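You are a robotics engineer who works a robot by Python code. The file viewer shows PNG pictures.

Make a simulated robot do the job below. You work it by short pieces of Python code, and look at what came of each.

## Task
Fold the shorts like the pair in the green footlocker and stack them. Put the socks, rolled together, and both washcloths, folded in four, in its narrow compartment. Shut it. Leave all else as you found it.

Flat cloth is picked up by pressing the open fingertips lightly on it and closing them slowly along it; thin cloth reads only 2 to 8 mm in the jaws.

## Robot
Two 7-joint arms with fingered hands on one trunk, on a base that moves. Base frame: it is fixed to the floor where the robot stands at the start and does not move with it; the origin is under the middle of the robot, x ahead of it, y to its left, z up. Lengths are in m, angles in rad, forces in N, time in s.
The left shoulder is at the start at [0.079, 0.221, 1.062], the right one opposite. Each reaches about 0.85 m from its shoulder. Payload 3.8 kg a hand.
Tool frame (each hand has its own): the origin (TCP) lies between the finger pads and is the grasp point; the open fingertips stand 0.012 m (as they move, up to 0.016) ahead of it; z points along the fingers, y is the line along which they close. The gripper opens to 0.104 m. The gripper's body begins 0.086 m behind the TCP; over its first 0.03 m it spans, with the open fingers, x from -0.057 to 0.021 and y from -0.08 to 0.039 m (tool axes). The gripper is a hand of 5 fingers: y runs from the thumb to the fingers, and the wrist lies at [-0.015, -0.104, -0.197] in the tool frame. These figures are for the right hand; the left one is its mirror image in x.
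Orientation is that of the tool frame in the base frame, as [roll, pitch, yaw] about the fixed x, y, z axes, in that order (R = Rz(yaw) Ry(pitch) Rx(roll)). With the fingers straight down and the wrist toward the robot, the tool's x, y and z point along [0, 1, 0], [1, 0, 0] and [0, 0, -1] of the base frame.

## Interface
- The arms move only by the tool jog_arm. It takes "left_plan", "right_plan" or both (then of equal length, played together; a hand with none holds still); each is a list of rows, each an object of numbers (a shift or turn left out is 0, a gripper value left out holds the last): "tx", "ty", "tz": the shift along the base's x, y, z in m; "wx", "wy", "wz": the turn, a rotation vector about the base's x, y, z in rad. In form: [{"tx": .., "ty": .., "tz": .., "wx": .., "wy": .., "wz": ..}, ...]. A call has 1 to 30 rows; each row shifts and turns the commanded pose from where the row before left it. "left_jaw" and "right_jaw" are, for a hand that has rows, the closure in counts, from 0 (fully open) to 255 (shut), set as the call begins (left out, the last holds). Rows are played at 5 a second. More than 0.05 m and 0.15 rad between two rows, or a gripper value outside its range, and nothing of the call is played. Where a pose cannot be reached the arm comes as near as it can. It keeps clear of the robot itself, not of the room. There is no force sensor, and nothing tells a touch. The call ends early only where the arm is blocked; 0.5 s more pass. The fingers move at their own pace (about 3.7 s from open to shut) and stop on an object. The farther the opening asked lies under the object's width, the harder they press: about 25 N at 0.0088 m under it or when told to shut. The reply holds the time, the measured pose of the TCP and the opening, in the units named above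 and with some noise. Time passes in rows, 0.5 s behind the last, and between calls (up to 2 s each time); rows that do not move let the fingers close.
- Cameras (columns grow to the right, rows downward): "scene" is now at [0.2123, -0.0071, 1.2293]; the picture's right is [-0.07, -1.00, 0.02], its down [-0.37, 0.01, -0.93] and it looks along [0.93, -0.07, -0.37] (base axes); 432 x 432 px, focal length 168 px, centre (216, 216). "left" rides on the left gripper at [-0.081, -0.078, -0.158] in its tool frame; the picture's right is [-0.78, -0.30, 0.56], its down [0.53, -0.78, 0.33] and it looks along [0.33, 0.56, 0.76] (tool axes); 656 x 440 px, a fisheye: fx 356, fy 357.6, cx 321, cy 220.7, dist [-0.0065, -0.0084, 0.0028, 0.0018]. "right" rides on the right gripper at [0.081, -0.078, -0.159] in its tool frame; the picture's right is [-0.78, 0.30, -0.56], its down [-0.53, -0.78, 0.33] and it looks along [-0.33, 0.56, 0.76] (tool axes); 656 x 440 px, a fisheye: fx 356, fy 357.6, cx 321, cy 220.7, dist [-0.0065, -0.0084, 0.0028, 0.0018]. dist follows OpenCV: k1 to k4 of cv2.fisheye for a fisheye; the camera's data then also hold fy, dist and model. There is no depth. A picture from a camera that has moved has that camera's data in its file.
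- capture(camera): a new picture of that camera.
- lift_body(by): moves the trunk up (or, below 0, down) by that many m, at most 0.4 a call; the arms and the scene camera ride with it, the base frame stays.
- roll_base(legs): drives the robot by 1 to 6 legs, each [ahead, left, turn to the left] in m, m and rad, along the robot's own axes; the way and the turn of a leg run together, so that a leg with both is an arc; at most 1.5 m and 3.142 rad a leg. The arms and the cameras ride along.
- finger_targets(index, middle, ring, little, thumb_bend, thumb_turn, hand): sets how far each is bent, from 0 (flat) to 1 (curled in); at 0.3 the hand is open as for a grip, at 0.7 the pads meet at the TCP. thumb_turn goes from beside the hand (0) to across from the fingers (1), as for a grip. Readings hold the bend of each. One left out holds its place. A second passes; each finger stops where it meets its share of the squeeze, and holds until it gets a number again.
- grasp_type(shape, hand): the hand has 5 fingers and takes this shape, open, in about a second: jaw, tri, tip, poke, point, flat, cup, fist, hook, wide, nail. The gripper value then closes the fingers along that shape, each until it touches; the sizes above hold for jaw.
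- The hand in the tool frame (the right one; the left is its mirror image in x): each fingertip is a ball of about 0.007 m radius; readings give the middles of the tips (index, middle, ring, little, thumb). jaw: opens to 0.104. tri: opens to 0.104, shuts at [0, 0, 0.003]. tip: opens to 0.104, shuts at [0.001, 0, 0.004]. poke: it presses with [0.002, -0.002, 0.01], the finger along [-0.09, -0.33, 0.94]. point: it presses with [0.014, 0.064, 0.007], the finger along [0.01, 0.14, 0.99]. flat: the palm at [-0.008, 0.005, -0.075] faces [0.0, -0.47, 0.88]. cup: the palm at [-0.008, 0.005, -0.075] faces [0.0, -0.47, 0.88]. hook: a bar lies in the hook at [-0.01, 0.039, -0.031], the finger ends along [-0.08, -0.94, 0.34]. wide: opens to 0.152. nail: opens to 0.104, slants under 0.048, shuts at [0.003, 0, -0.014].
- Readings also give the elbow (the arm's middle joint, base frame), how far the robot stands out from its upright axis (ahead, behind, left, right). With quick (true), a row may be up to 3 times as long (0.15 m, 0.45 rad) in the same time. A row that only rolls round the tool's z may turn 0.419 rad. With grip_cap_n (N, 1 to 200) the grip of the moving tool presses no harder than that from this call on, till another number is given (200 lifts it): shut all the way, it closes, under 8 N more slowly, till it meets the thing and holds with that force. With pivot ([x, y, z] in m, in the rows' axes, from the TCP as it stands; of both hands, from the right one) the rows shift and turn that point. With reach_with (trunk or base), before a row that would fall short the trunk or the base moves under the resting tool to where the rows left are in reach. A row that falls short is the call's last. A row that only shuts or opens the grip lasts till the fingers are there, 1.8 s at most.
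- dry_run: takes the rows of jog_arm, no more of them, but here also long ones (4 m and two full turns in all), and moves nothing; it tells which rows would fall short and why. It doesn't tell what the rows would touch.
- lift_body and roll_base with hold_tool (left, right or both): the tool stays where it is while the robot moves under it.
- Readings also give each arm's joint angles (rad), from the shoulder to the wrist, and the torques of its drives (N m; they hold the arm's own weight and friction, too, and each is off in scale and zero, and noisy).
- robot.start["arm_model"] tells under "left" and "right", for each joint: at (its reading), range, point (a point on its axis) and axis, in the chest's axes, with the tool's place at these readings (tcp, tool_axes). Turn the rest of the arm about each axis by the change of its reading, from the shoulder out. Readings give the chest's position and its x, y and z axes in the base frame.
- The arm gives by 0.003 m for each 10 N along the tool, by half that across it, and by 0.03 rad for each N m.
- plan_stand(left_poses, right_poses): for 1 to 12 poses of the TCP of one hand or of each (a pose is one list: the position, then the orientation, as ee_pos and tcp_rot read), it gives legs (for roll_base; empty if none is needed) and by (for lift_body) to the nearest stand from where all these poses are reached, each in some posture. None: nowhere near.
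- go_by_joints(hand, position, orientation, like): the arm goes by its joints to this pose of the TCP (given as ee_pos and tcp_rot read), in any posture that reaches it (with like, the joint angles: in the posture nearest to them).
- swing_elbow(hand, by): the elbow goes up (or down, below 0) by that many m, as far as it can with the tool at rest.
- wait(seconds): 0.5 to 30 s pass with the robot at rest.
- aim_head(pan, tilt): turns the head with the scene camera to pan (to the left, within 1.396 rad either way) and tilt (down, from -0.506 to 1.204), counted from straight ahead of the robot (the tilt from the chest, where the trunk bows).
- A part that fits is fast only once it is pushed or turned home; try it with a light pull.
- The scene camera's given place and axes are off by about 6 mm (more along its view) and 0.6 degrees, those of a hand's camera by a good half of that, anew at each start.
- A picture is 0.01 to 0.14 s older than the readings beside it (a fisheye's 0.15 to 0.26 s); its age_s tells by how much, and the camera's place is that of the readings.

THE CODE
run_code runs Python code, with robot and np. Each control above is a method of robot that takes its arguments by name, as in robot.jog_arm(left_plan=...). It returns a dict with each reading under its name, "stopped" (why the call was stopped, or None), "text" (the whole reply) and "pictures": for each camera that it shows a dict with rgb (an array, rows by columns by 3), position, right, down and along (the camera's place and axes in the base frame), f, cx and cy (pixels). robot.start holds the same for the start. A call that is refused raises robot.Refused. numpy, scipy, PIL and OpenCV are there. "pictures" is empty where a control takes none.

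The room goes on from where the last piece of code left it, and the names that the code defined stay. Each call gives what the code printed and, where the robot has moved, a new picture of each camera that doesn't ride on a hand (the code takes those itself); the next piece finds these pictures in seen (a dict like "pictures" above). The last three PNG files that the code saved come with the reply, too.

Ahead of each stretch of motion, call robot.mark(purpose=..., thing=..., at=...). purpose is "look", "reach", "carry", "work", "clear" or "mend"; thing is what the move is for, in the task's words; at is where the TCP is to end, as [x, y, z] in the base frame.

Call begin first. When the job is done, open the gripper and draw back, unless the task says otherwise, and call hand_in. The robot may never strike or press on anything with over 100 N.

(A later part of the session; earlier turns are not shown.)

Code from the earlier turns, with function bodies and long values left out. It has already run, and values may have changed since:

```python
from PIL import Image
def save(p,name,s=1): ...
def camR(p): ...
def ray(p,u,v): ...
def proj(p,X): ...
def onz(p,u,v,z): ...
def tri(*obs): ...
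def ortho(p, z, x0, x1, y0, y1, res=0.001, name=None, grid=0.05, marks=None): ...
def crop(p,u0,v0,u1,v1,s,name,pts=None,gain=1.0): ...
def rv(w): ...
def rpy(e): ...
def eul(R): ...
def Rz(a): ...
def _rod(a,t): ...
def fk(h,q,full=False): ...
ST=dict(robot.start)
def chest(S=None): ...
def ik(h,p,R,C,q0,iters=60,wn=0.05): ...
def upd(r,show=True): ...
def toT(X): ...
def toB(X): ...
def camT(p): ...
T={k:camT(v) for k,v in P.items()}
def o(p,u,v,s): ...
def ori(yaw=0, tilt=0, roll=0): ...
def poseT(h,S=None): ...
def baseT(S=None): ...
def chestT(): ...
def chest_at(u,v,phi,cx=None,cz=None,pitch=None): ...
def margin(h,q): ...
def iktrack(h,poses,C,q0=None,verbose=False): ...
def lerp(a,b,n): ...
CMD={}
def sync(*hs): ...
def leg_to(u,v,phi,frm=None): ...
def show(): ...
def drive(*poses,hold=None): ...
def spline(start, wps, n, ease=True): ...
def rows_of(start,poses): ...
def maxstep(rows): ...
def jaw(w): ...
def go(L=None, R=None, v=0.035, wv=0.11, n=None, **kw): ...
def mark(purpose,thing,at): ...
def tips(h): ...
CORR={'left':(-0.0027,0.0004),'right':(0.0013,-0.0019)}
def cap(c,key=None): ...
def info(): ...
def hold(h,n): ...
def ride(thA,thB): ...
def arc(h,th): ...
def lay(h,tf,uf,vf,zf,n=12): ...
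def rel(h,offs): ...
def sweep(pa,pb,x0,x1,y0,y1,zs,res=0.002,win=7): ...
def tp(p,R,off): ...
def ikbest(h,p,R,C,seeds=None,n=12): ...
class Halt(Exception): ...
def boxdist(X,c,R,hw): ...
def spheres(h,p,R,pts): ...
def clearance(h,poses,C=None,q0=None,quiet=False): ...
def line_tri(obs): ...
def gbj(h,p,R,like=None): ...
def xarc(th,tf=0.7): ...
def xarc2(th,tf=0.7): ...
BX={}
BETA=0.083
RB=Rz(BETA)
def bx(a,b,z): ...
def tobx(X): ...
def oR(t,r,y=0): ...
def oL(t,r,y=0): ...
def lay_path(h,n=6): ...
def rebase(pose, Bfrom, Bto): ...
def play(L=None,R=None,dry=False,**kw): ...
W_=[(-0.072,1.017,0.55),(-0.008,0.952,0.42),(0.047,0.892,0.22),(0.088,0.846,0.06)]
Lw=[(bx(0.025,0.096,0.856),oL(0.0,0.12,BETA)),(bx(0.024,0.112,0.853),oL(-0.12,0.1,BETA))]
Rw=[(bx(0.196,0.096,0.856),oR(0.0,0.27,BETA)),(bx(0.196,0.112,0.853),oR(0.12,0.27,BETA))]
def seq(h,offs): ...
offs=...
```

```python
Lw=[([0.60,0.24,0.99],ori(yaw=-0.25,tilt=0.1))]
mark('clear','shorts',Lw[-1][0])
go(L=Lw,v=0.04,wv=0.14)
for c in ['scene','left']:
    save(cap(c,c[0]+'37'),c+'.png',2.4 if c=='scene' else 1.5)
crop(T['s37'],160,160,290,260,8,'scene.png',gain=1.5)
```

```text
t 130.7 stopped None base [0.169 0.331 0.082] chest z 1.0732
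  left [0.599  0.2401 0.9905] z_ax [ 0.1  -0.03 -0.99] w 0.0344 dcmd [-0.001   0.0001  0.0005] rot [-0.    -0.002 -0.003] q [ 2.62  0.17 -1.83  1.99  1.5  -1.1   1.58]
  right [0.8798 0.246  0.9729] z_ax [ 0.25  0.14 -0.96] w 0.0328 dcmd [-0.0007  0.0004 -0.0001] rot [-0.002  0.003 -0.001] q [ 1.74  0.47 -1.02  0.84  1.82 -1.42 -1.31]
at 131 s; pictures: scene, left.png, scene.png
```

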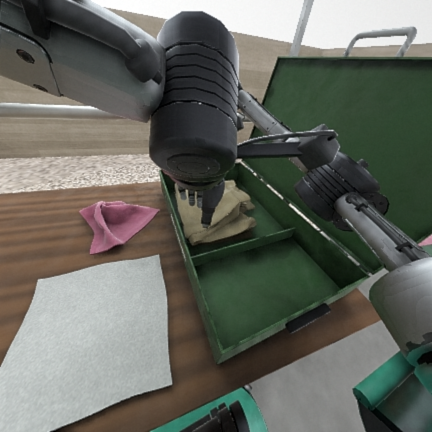

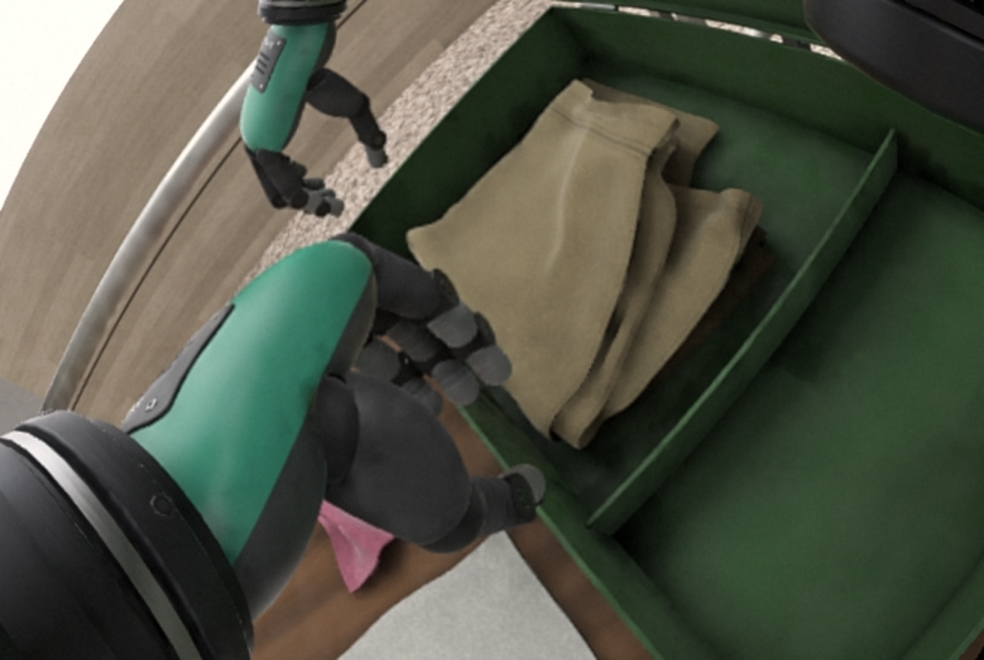

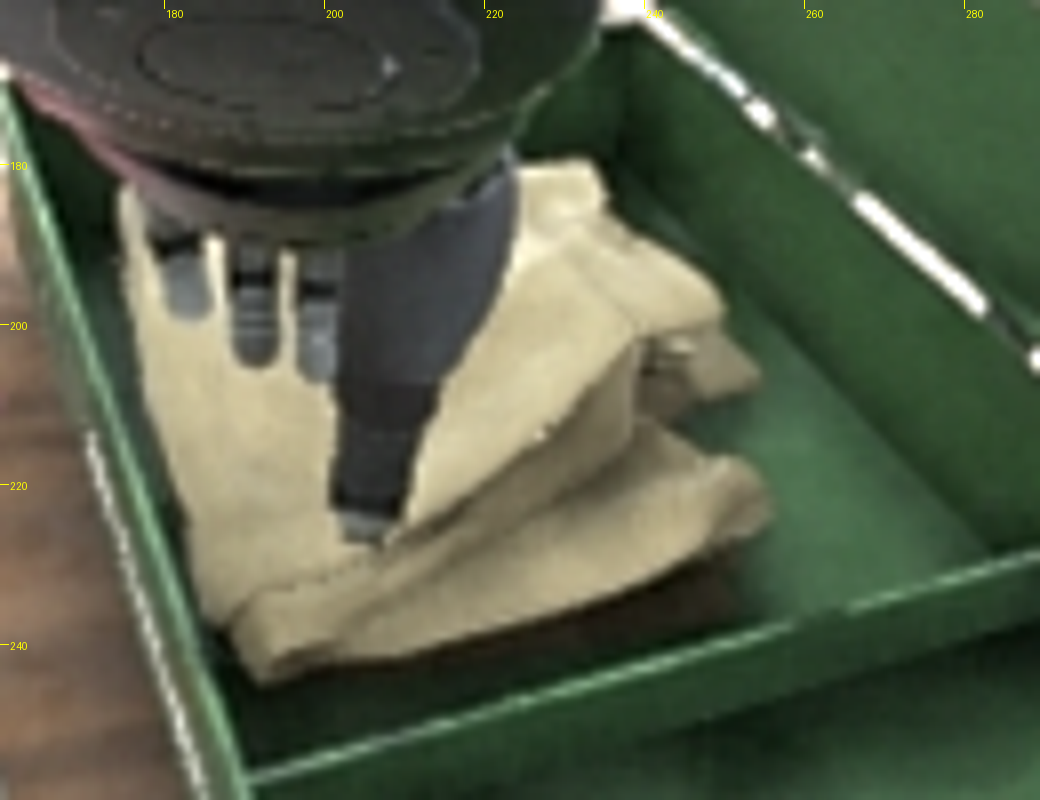

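```python
l37,l36,s36=T['l37'],T['l36'],T['s36']
crop(l37,360,40,530,200,6,'a.png',gain=1.8)
crop(l36,240,100,420,230,5.5,'b.png',gain=1.8)
print('waist near',tobx(tri(o(l37,678,118,1.5),o(l36,343,172,1.2))[0]))
print('fold far',tobx(tri(o(l37,408,235,1.5),o(l36,296,462,1.2))[0]))
print('fold near',tobx(tri(o(l37,552,437,1.5),o(l36,561,372,1.2))[0]))
print('hem near',tobx(tri(o(l37,752,195,1.5),o(l36,428,142,1.2))[0]))
print('waist far',tobx(tri(o(l37,578,80,1.5),(s36,233,180))[0]))
print('band seam',tobx(tri(o(l37,648,157,1.5),o(l36,358,203,1.2))[0]))
```

```text
waist near [ 0.05214776 -0.08361113  0.8677    ]
fold far [0.22656343 0.12645213 0.8635    ]
fold near [-0.01838347  0.15656305  0.8261    ]
hem near [-0.02491304 -0.06305165  0.8429    ]
waist far [ 0.18338524 -0.08860854  0.8705    ]
band seam [ 0.05092953 -0.04276953  0.8672    ]
at 131 s; pictures: a.png, b.png
```

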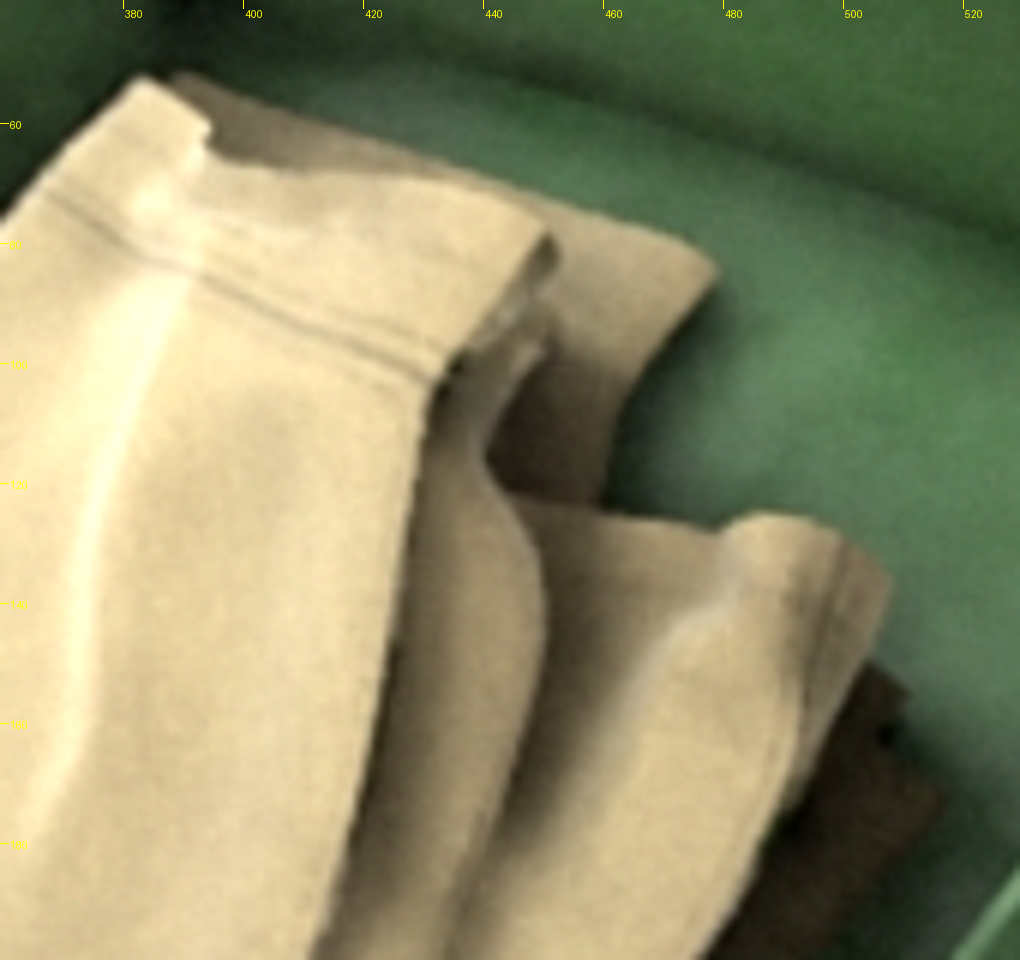

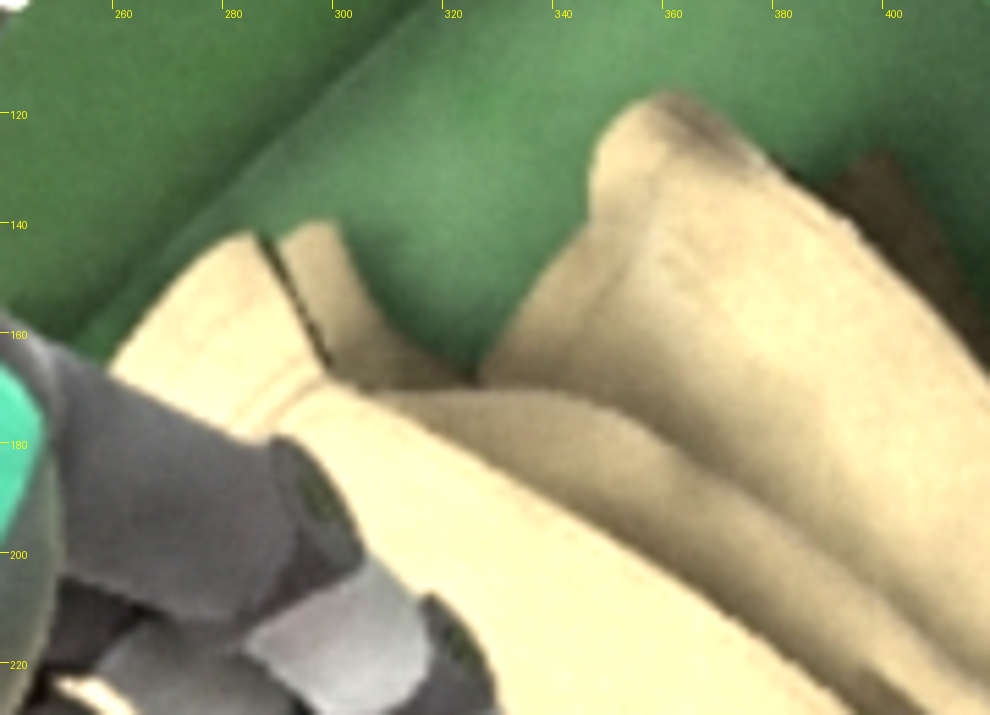

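```python
M=[BX[k][0] for k in ['mFN','mFF','mWF']]+[np.array([0.782,-0.01,0.82]),np.array([0.675,0.05,0.82])]
a=ortho(l37,0.85,0.6,1.02,-0.08,0.33,0.0008,marks=M); b=ortho(T['s36'],0.85,0.6,1.02,-0.08,0.33,0.0008,marks=M)
W=Image.new('RGB',(1030,525));W.paste(a,(0,0));W.paste(b,(515,0)); Image.fromarray(np.clip(np.asarray(W)*1.5,0,255).astype(np.uint8)).save('a.png')
r36=T['r36']
print('fold far',tobx(tri(o(l37,408,235,1.5),o(r36,313,392,1.2))[0]))
```

```text
fold far [0.23286627 0.12863712 0.8638    ]
at 131 s; pictures: a.png
```

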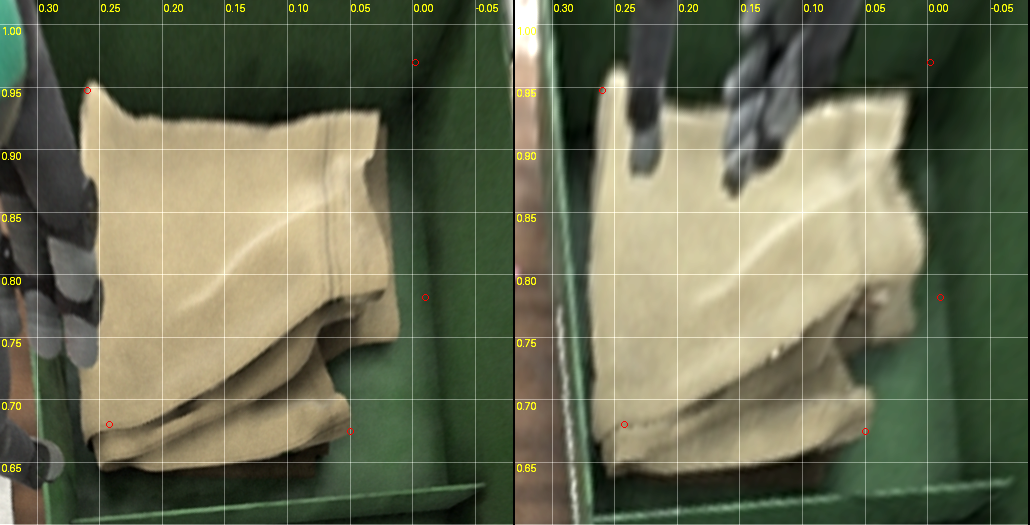

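```python
l3c=dict(T['l3']); l3c['position']=l3c['position']+CORR['left'][0]*l3c['right']+CORR['left'][1]*l3c['down']
ims=[ortho(p,0.803,0.36,0.96,1.15,1.62,0.001) for p in [l3c,T['r23'],T['l23']]]
W=Image.new('RGB',(1410,600))
for i,im in enumerate(ims): W.paste(im,(i*470,0))
W.save('a.png')
print('sock h',tri(o(T['l23'],669,303,1.2),o(T['r23'],170,70,1.2)),tri(o(T['l23'],658,364,1.2),o(T['r23'],165,112,1.2)))
for B in [(0.18,1.05,0.1),(0.17,1.08,0.05),(0.16,1.1,0.0)]:
    C=chest_at(*B); print(B)
    for h,p,R,q0 in [('left',[0.855,1.49,0.812],ori(yaw=0.2),[1.8,0.6,-1.5,1.0,1.2,-1.0,0.5]),('right',[0.705,1.25,0.812],ori(yaw=0.6),[1.6,0.3,-1.4,1.2,1.3,-1.0,0.2])]:
        w,res=clearance(h,[(np.array(p),R)],C,q0); print('   elbow',res[0][3][3].round(2),w['wall'])
```

```text
sock h (array([0.4148, 1.2048, 0.8397]), [0.0037, 0.0037]) (array([0.4008, 1.2332, 0.7553]), [0.0009, 0.0009])
(0.18, 1.05, 0.1)
left near: {'wall': (0.017, 'elbow'), 'table': (0.052, 'knuckles')} ikerr 0.000 margin 1.08 qend [ 1.66  0.89 -1.49  1.15  1.22 -0.9   0.47]
   elbow [0.42 1.51 1.03] (0.017, 'elbow')
right near: {'table': (0.052, 'knuckles')} ikerr 0.000 margin 0.55 qend [ 1.63  0.15 -1.53  1.54  0.87 -1.19  0.99]
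   elbow [0.57 0.85 1.01] (0.295, 'cam')
(0.17, 1.08, 0.05)
left near: {'wall': (-0.009, 'elbow'), 'table': (0.052, 'knuckles')} ikerr 0.000 margin 1.06 qend [ 1.67  0.93 -1.5   1.22  1.18 -0.92  0.56]
   elbow [0.43 1.53 1.04] (-0.009, 'elbow')
right near: {'table': (0.052, 'knuckles')} ikerr 0.000 margin 0.57 qend [ 1.63  0.17 -1.53  1.55  0.89 -1.16  0.93]
   elbow [0.55 0.86 1.01] (0.295, 'cam')
(0.16, 1.1, 0.0)
left near: {'wall': (-0.024, 'elbow'), 'table': (0.052, 'knuckles')} ikerr 0.000 margin 1.05 qend [ 1.67  0.98 -1.51  1.26  1.15 -0.93  0.62]
   elbow [0.43 1.55 1.04] (-0.024, 'elbow')
right near: {'table': (0.052, 'knuckles')} ikerr 0.000 margin 0.56 qend [ 1.63  0.16 -1.52  1.52  0.91 -1.13  0.87]
   elbow [0.53 0.86 1.01] (0.295, 'cam')
at 131 s; pictures: a.png
```

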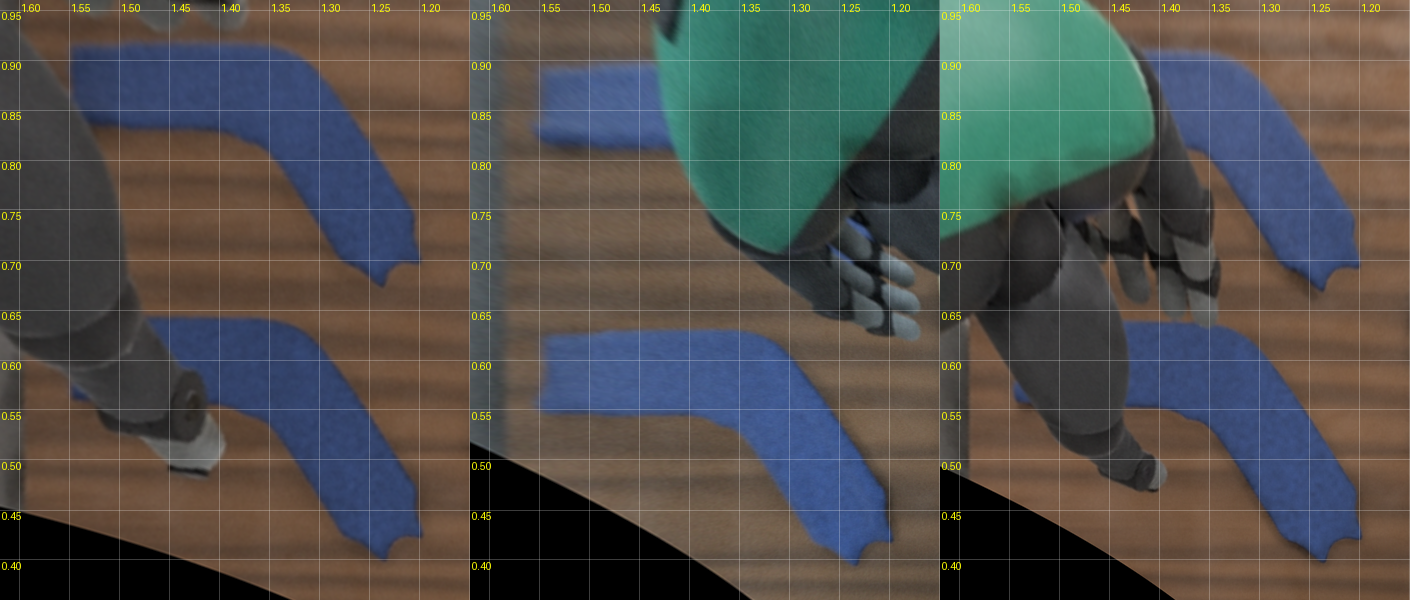

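```python
mark('reach','socks',[0.86,1.49,0.87])
upd(robot.aim_head(pan=0.3,tilt=0.55),False)
drive((0.175,0.985,0.1))
print(toT(ST['left_elbow']),toT(ST['right_elbow']))
FY=0.62
Lw=[([0.70,1.28,0.97],ori(yaw=-0.05)),([0.845,1.485,0.865],ori(yaw=0.05))]
Rw=[([0.80,1.03,0.95],ori(yaw=1.25,roll=-0.1)),([0.712,1.235,0.865],ori(yaw=FY))]
go(L=Lw,R=Rw,v=0.048,dry=True)
save(cap('scene','s38'),'scene.png',2.4)
```

```text
t 135.8 stopped None base [0.181 0.97  0.109] chest z 1.0735
  left [0.6077 0.8881 0.9901] z_ax [ 0.1  -0.02 -1.  ] w 0.0344 dcmd [0. 0. 0.] rot [0. 0. 0.] q [ 2.62  0.17 -1.83  1.99  1.49 -1.09  1.58]
  right [0.8873 0.901  0.9734] z_ax [ 0.25  0.14 -0.96] w 0.0328 dcmd [0. 0. 0.] rot [0. 0. 0.] q [ 1.74  0.47 -1.02  0.84  1.82 -1.42 -1.31]
[0.43644408 1.24278034 1.27      ] [0.56133566 0.67829248 1.06      ]
left near: {'wall': (0.045, 'wrist')} ikerr 0.000 margin 0.27 qend [ 1.69  0.87 -1.32  0.86  1.46 -0.99 -0.09]
right near: {} ikerr 0.000 margin 0.31 qend [ 1.65 -0.09 -1.38  1.25  0.88 -1.26  0.84]
{'left_plan': array([0.047, 0.025]), 'right_plan': array([0.029, 0.081])}
every row is in reach
left fingertips at the last pose, as now bent (base frame): [[0.596, 1.61, 0.861], [0.592, 1.627, 0.861], [0.59, 1.643, 0.865], [0.587, 1.658, 0.877], [0.547, 1.605, 0.862]]
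right fingertips at the last pose, as now bent (base frame): [[0.497, 1.363, 0.861], [0.509, 1.351, 0.861], [0.522, 1.339, 0.864], [0.534, 1.332, 0.877], [0.467, 1.324, 0.862]]
at 136 s; pictures: scene, scene.png
```

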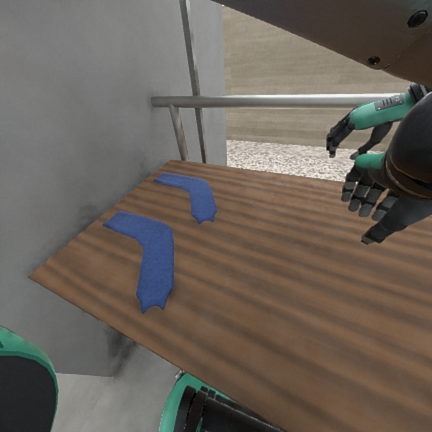

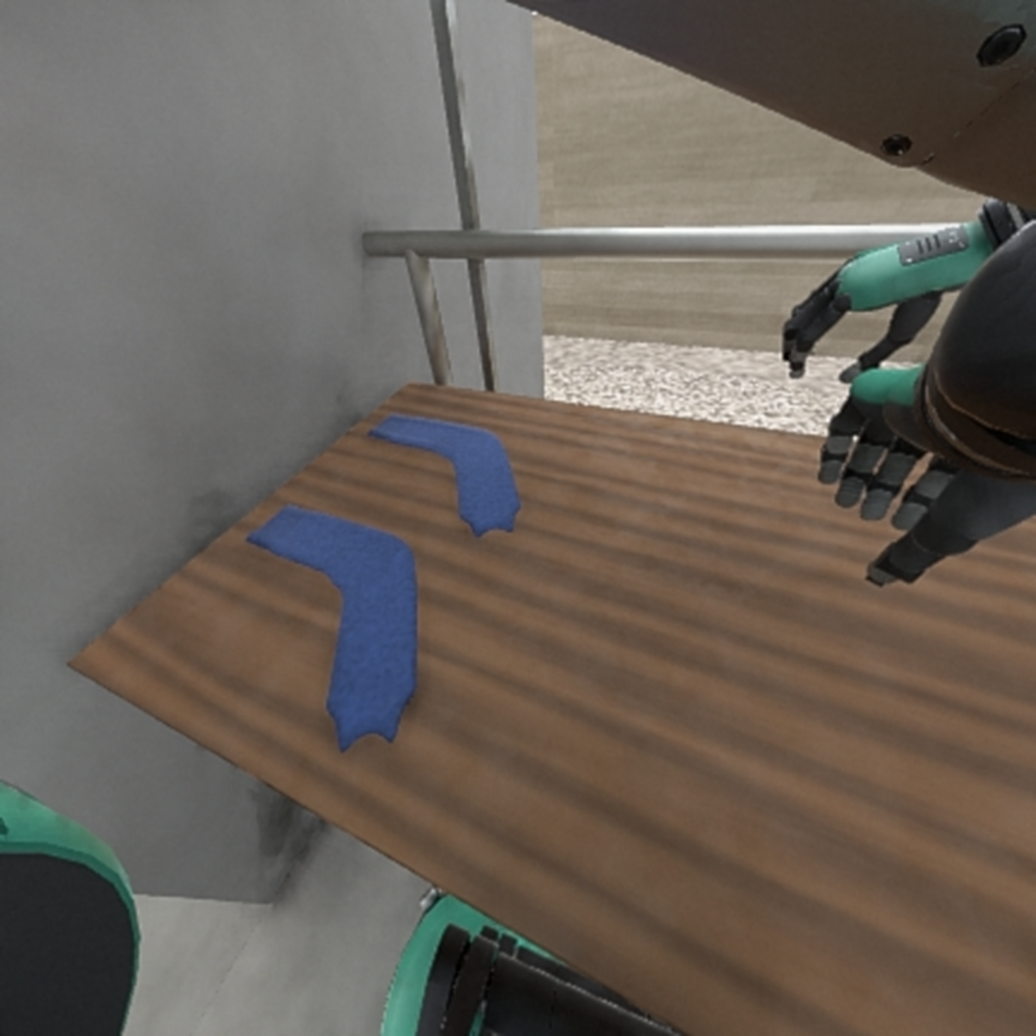

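```python
Lw=[([0.74,1.27,0.97],ori(yaw=-0.03)),([0.845,1.48,0.865],ori(yaw=0.08))]
go(L=Lw,R=Rw,v=0.046,lw=0.036,rw=0.042)
print(toT(ST['left_elbow']))
for c in ['scene','left','right']:
    save(cap(c,c[0]+'39'),c+'.png',2.4 if c=='scene' else 1.3)
a=ortho(T['l39'],0.803,0.6,0.96,1.15,1.62,0.0008);b=ortho(T['r39'],0.803,0.6,0.96,1.15,1.62,0.0008)
W=Image.new('RGB',(1180,450));W.paste(a,(0,0));W.paste(b,(590,0));W.save('scene.png')
```

```text
t 140.7 stopped None base [0.181 0.97  0.109] chest z 1.0724
  left [0.8445 1.4807 0.8643] z_ax [ 0.  0. -1.] w 0.0359 dcmd [-0.0005  0.0007 -0.0007] rot [ 0.    -0.002 -0.001] q [ 2.04  0.86 -2.02  0.92  1.88 -0.79 -0.04]
  right [0.7116 1.2361 0.8642] z_ax [-0.  0. -1.] w 0.0397 dcmd [-0.0004  0.0011 -0.0008] rot [0.    0.005 0.   ] q [ 1.78 -0.08 -1.53  1.25  1.03 -1.17  0.91]
[0.41696731 1.42510718 1.0971    ]
at 141 s; pictures: scene, left.png, right.png, scene.png
```

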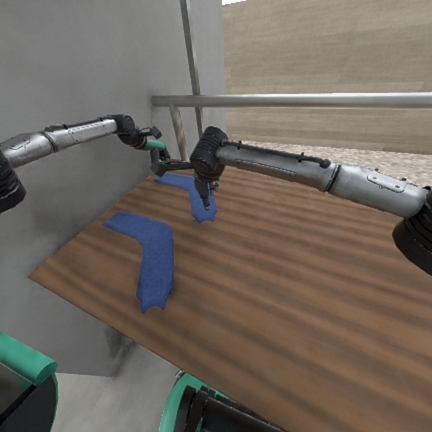

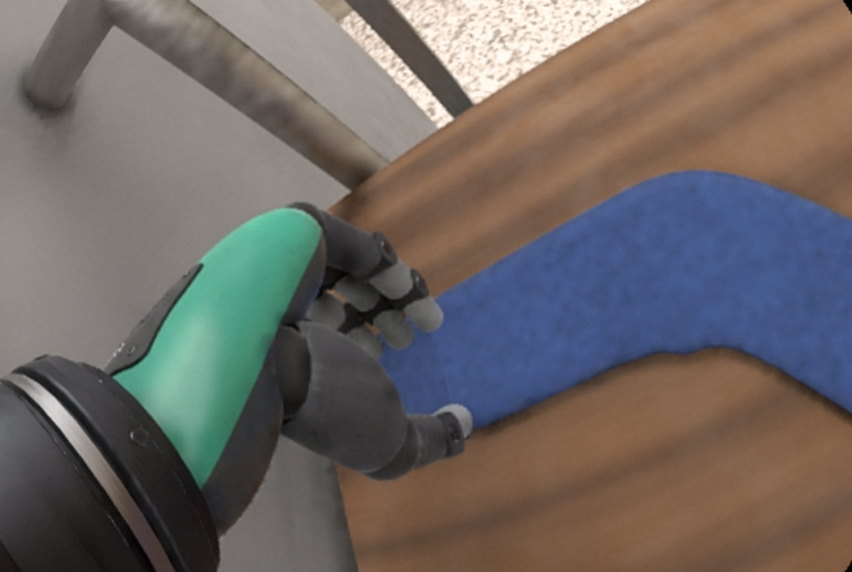

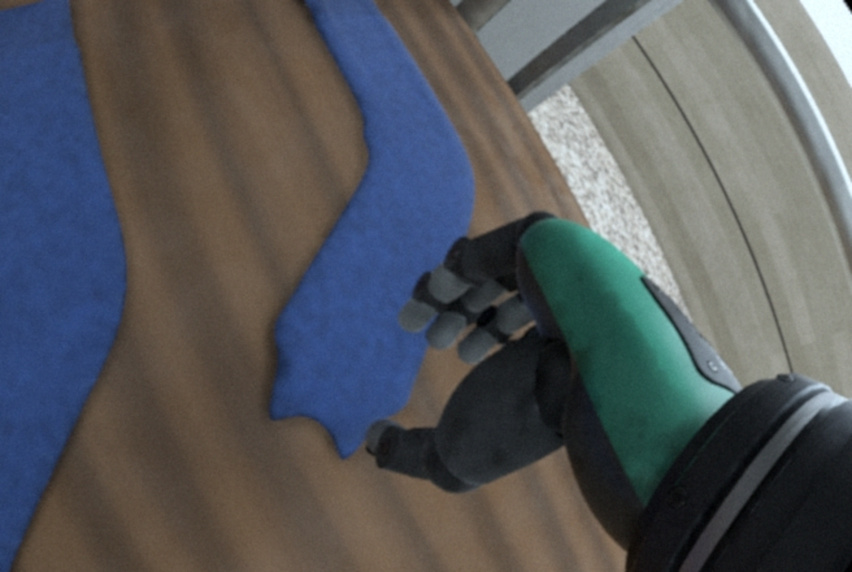

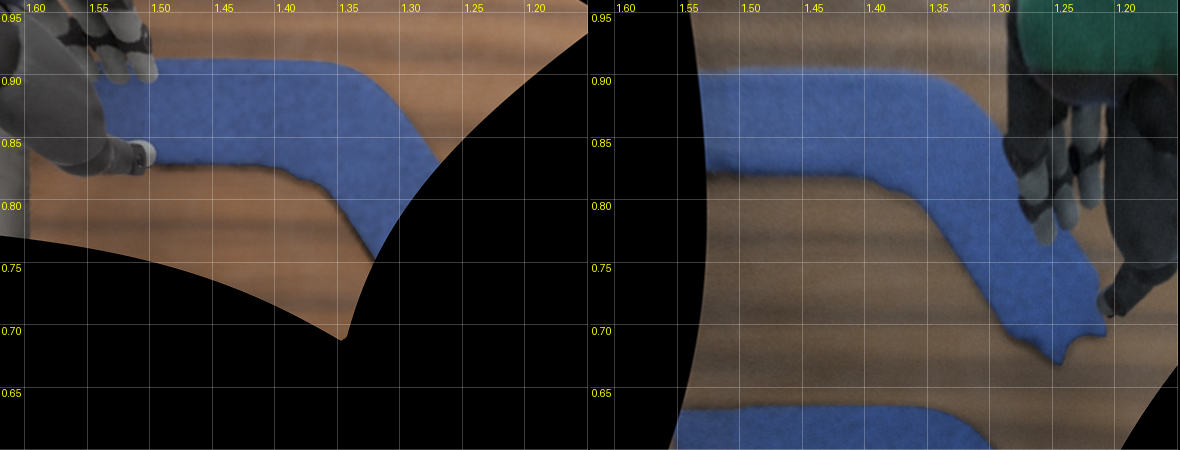

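```python
dF=np.array([np.cos(FY),np.sin(FY),0])
pL=np.array([0.843,1.485,0.8095]); pR=np.array([0.703,1.240,0.808])
mark('reach','socks',pR)
go(L=[(pL,ori(yaw=0.04,tilt=0.05))],R=[(pR,ori(yaw=FY,tilt=0.05))],v=0.018); info()
a=(pL+[0.014,0,0],ori(yaw=0.04,tilt=0.04)); b=(pR+0.016*dF,ori(yaw=FY,tilt=0.04))
play(L=lerp(CMD['left'],a,6)+[a]*2,R=lerp(CMD['right'],b,6)+[b]*2,lw=0,rw=0,quiet=True); info()
mark('carry','socks',b[0]+[0,0,0.05])
go(L=[(a[0]+[-0.003,-0.002,0.05],a[1])],R=[(b[0]+[0,0.002,0.05],b[1])],v=0.02)
for c in ['scene','left','right']:
    save(cap(c,c[0]+'40'),c+'.png',2.4 if c=='scene' else 1.3)
```

```text
t 142.1 stopped None base [0.181 0.97  0.109] chest z 1.0728
  left [0.8418 1.4846 0.8122] z_ax [ 0.05 -0.   -1.  ] w 0.0361 dcmd [-0.0012 -0.0004  0.0027] rot [-0.006 -0.003  0.002] q [ 1.9   0.9  -1.97  0.93  1.9  -0.65 -0.12]
  right [0.7024 1.2402 0.813 ] z_ax [ 0.04  0.03 -1.  ] w 0.0401 dcmd [-0.0006  0.0002  0.005 ] rot [-0.     0.004 -0.002] q [ 1.69 -0.07 -1.6   1.29  0.88 -1.09  1.02]
  left tq [11.94, -1.5, 3.33, -1.57, 0.02, 0.27, 0.07] bend [0.57, 0.56, 0.56, 0.57, 0.56, 1.0] tipz [0.802  0.8029 0.8063 0.8175 0.8008]
  right tq [17.55, -1.8, 5.68, -0.77, 0.03, 0.19, 0.06] bend [0.54, 0.54, 0.54, 0.54, 0.55, 1.0] tipz [0.8041 0.8038 0.8068 0.8194 0.8015]
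  left tq [12.83, -0.29, 2.28, -1.31, -0.25, 0.34, 0.11] bend [0.7, 0.71, 0.72, 0.72, 0.7, 1.0] tipz [0.8019 0.8012 0.8047 0.8182 0.8007]
  right tq [17.67, -0.69, 4.99, -1.16, -0.16, 0.0, 0.01] bend [0.71, 0.71, 0.72, 0.72, 0.7, 1.0] tipz [0.8037 0.8018 0.8066 0.8184 0.8011]
t 145.9 stopped None base [0.181 0.97  0.109] chest z 1.0722
  left [0.8537 1.4843 0.8595] z_ax [ 0.04  0.   -1.  ] w 0.0 dcmd [-0.0003  0.0013  0.    ] rot [ 0.001 -0.001  0.002] q [ 1.99  0.85 -1.98  0.87  1.92 -0.76 -0.13]
  right [0.7158 1.2521 0.8583] z_ax [ 0.03  0.03 -1.  ] w 0.0 dcmd [-0.0002  0.0008  0.0003] rot [0.002 0.001 0.001] q [ 1.76 -0.12 -1.54  1.2   0.98 -1.13  0.93]
at 146 s; pictures: scene, scene.png, left.png, right.png
```

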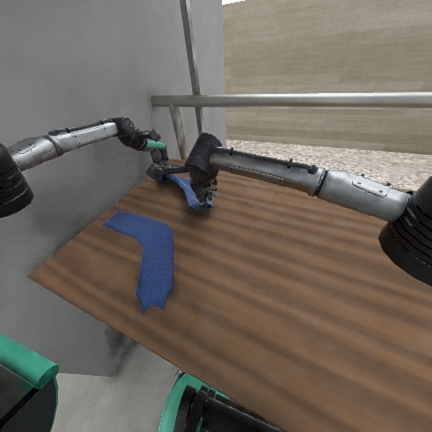

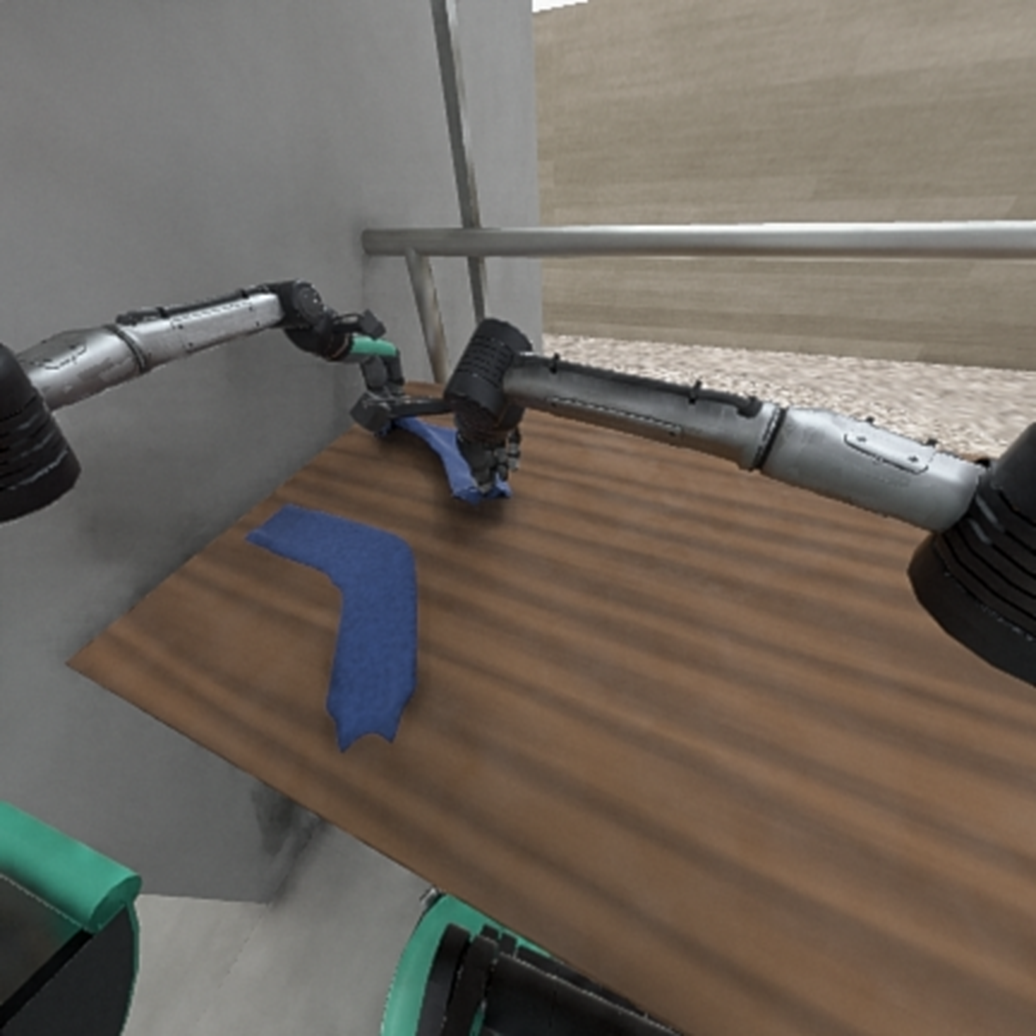

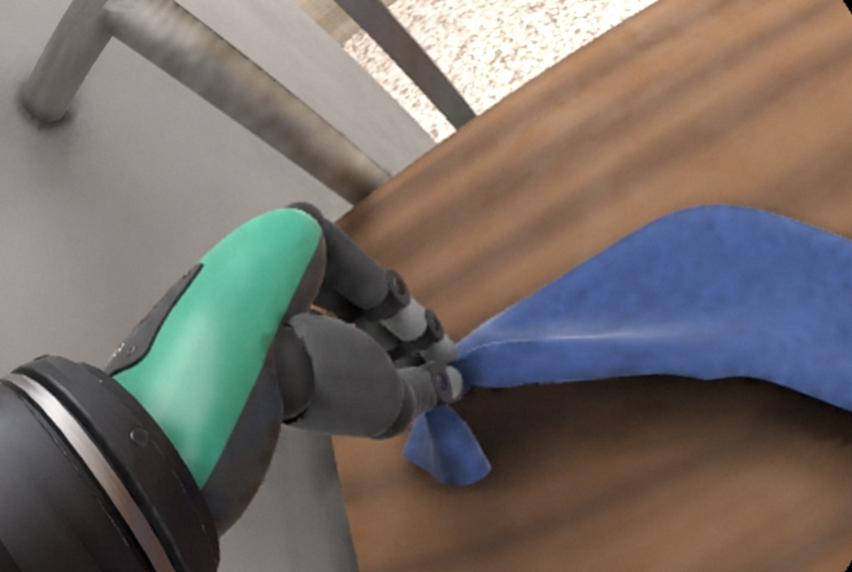

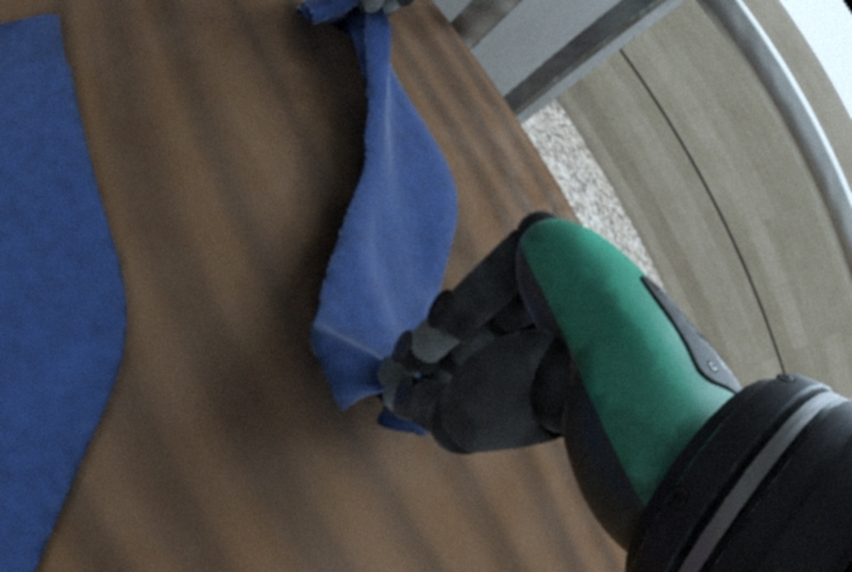

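```python
b0=baseT()
mark('carry','socks',CMD['right'][0]+[-0.268,0,-0.04])
drive((b0[0]-0.268,b0[1],b0[2]))
for c in ['scene','left','right']:
    save(cap(c,c[0]+'41'),c+'.png',2.4 if c=='scene' else 1.3)
```

```text
t 148.4 stopped None base [-0.081  0.972  0.108] chest z 1.0724
  left [0.5954 1.4856 0.8585] z_ax [ 0.04  0.   -1.  ] w 0.0 dcmd [0. 0. 0.] rot [0. 0. 0.] q [ 1.99  0.85 -1.98  0.87  1.92 -0.76 -0.13]
  right [0.4577 1.2539 0.8574] z_ax [ 0.03  0.03 -1.  ] w 0.0 dcmd [0. 0. 0.] rot [0. 0. 0.] q [ 1.76 -0.12 -1.54  1.2   0.98 -1.13  0.93]
at 148 s; pictures: scene, scene.png, left.png, right.png
```

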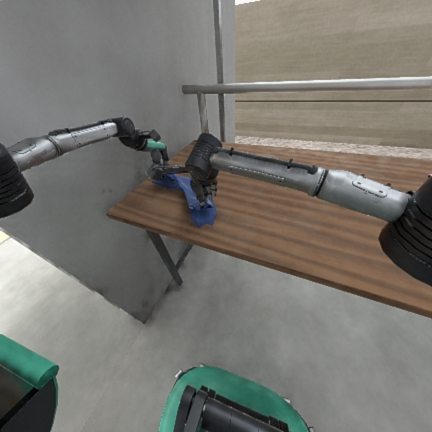

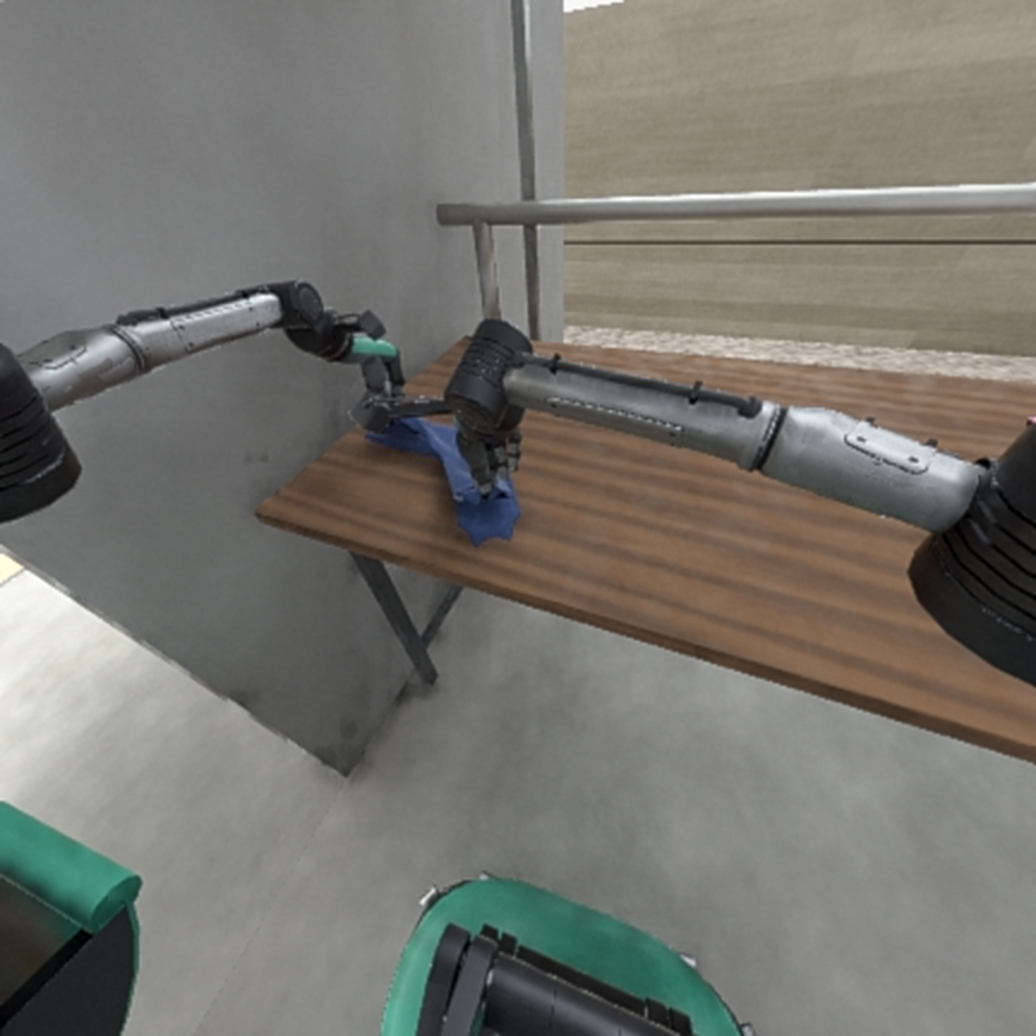

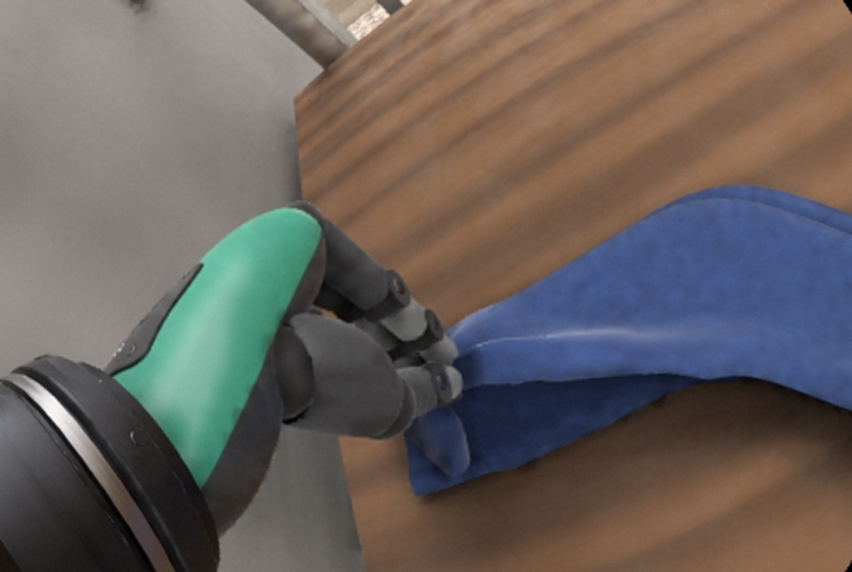

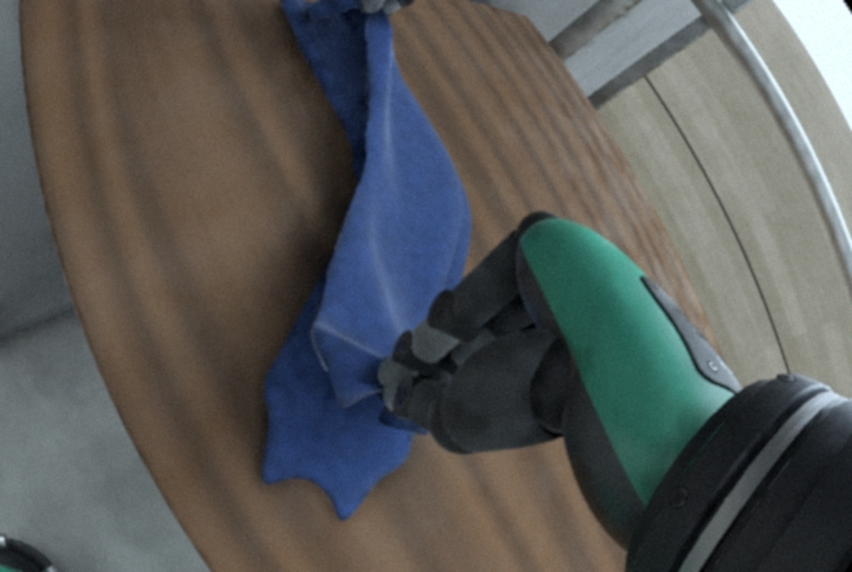

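```python
mark('carry','socks',[0.448,1.250,0.82])
go(L=[([0.598,1.486,0.84],ori(yaw=0.04,tilt=0.1)),([0.583,1.487,0.819],ori(yaw=0.04,tilt=0.12))],R=[([0.448,1.250,0.819],ori(yaw=FY,tilt=0.05))],v=0.014,quiet=True)
mark('clear','socks',[0.44,1.22,0.89])
play(L=rel('left',[[0,0,0],[-0.003,0,0],[-0.005,0,0.002],[-0.006,0,0.012],[-0.006,-0.002,0.03],[-0.004,-0.008,0.05],[0,-0.015,0.065]]),
     R=rel('right',[[0,0,0],[-0.002,-0.002,0],[-0.004,-0.003,0.002],[-0.005,-0.004,0.012],[-0.006,-0.005,0.03],[-0.008,-0.008,0.045],[-0.009,-0.01,0.05]]),lw=0.04,rw=0.045)
for c in ['scene','left','right']:
    save(cap(c,c[0]+'42'),c+'.png',2.4 if c=='scene' else 1.3)
a=ortho(T['l42'],0.805,0.36,0.68,1.15,1.62,0.0008);b=ortho(T['r42'],0.805,0.36,0.68,1.15,1.62,0.0008)
W=Image.new('RGB',(1180,400));W.paste(a,(0,0));W.paste(b,(590,0));W.save('scene.png')
```

```text
t 152.8 stopped None base [-0.081  0.972  0.108] chest z 1.0726
  left [0.5822 1.4715 0.8837] z_ax [ 0.12  0.   -0.99] w 0.0397 dcmd [-0.0008 -0.0005 -0.0003] rot [-0.002  0.003  0.002] q [ 2.1   0.98 -2.03  1.12  1.78 -0.68  0.04]
  right [0.4392 1.2393 0.869 ] z_ax [ 0.04  0.03 -1.  ] w 0.0454 dcmd [ 0.0002 -0.0007  0.    ] rot [0.001 0.002 0.001] q [ 1.78 -0.05 -1.54  1.35  0.97 -1.17  1.  ]
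at 153 s; pictures: scene, left.png, right.png, scene.png
```

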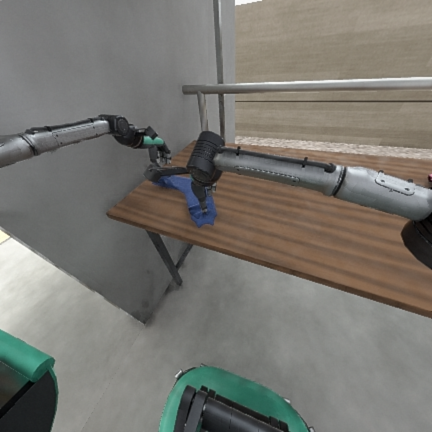

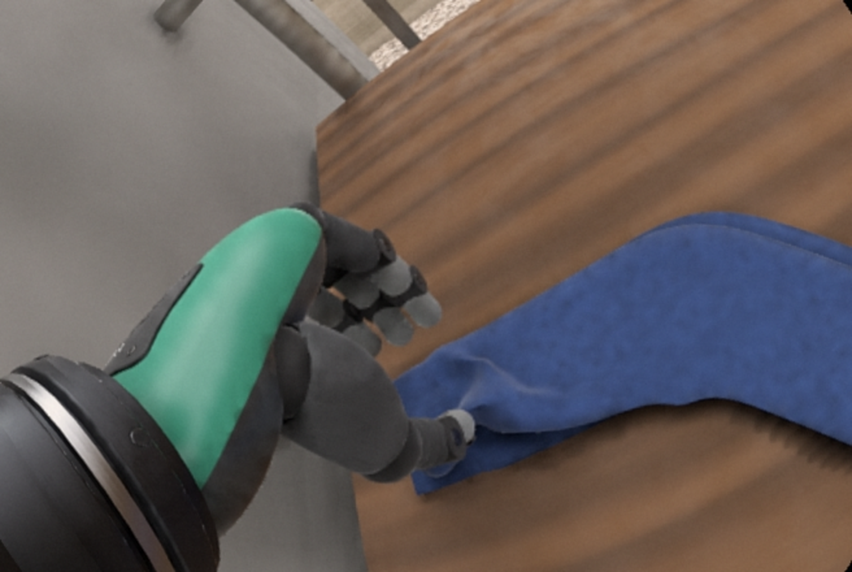

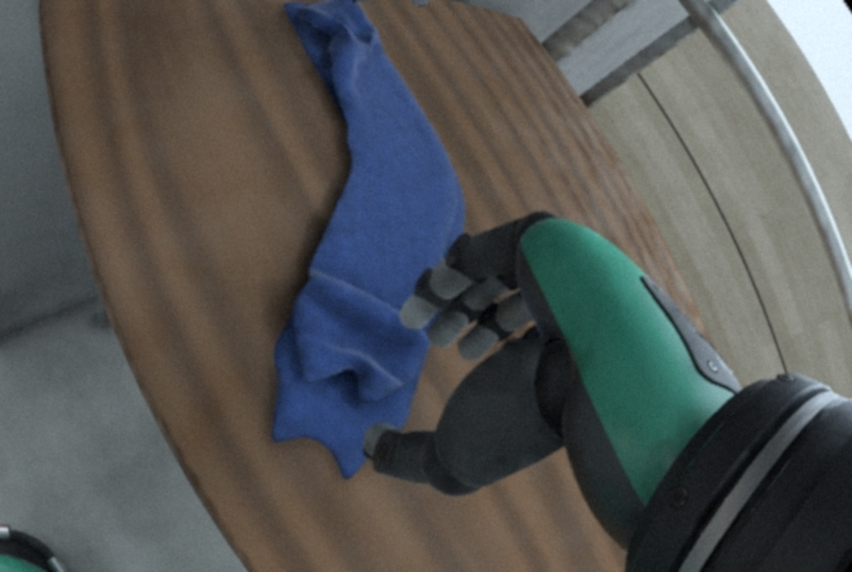

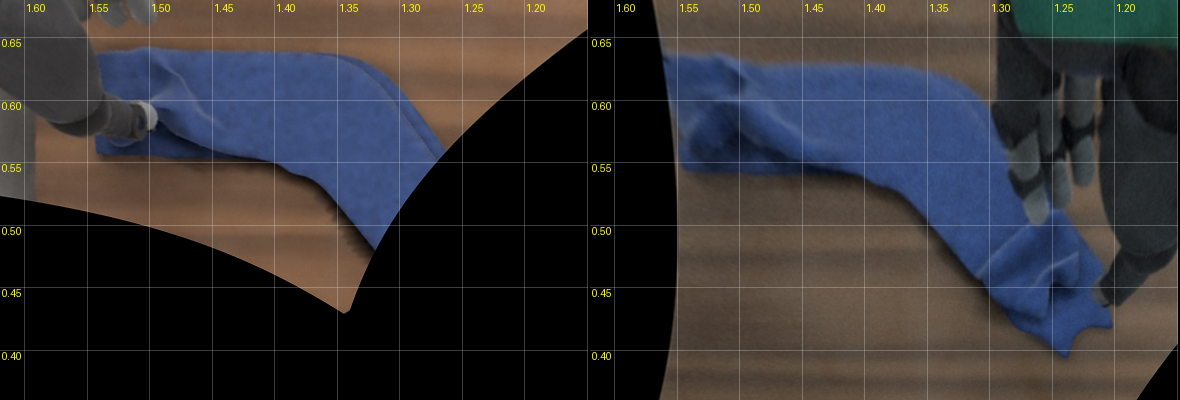

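```python
pR=np.array([0.439,1.244,0.809])
mark('reach','socks',pR)
go(L=[([0.56,1.44,0.95],ori(yaw=0.0,tilt=0.1))],R=[(pR+[0,0,0.02],ori(yaw=FY,tilt=0.06)),(pR,ori(yaw=FY,tilt=0.06))],v=0.018,rw=0.056); info()
b=(pR+0.02*dF,ori(yaw=FY,tilt=0.05))
play(R=lerp(CMD['right'],b,8)+[b]*2,rw=0,quiet=True); info()
mark('carry','socks',b[0]+[0,0,0.07])
go(R=[(b[0]+0.012*dF+[0,0,0.07],ori(yaw=FY,tilt=0.12))],v=0.022)
for c in ['scene','left','right']:
    save(cap(c,c[0]+'43'),c+'.png',2.4 if c=='scene' else 1.3)
```

```text
t 154.8 stopped None base [-0.081  0.972  0.108] chest z 1.0727
  left [0.5591 1.4398 0.9504] z_ax [ 0.1   0.   -0.99] w 0.0397 dcmd [-0.0009 -0.0002  0.0004] rot [ 0.005 -0.002 -0.003] q [ 2.25  1.04 -1.99  1.29  1.7  -0.85  0.12]
  right [0.4386 1.2439 0.8131] z_ax [ 0.05  0.04 -1.  ] w 0.0552 dcmd [-0.0004 -0.0001  0.0041] rot [ 0.001 -0.001  0.001] q [ 1.69 -0.06 -1.6   1.32  0.86 -1.1   1.04]
  left tq [12.55, -4.64, 6.63, -1.53, -0.09, 0.65, 0.03] bend [0.55, 0.55, 0.54, 0.55, 0.55, 1.0] tipz [0.9422 0.9427 0.9461 0.9582 0.9378]
  right tq [17.79, -1.82, 5.46, -0.84, 0.01, -0.05, -0.01] bend [0.49, 0.48, 0.49, 0.48, 0.49, 1.0] tipz [0.8051 0.805  0.8076 0.8198 0.8015]
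  left tq [12.93, -4.19, 6.57, -1.32, -0.2, 0.77, 0.1] bend [0.55, 0.55, 0.54, 0.55, 0.55, 1.0] tipz [0.9424 0.9429 0.9463 0.9584 0.938 ]
  right tq [17.15, -1.38, 5.31, -0.44, 0.18, -0.24, 0.04] bend [0.7, 0.71, 0.72, 0.72, 0.55, 1.0] tipz [0.8026 0.8035 0.8073 0.8186 0.8016]
t 159.0 stopped None base [-0.081  0.972  0.108] chest z 1.0721
  left [0.5597 1.44   0.9503] z_ax [ 0.1   0.   -0.99] w 0.0397 dcmd [-0.0003  0.      0.0003] rot [ 0.005 -0.002 -0.001] q [ 2.25  1.04 -1.99  1.29  1.7  -0.85  0.12]
  right [0.4641 1.2624 0.8798] z_ax [ 0.1   0.06 -0.99] w 0.0 dcmd [-0.0009 -0.0002  0.0008] rot [-0.006  0.001  0.003] q [ 1.78 -0.12 -1.52  1.22  0.92 -1.11  0.96]
at 159 s; pictures: scene, scene.png, left.png, right.png
```

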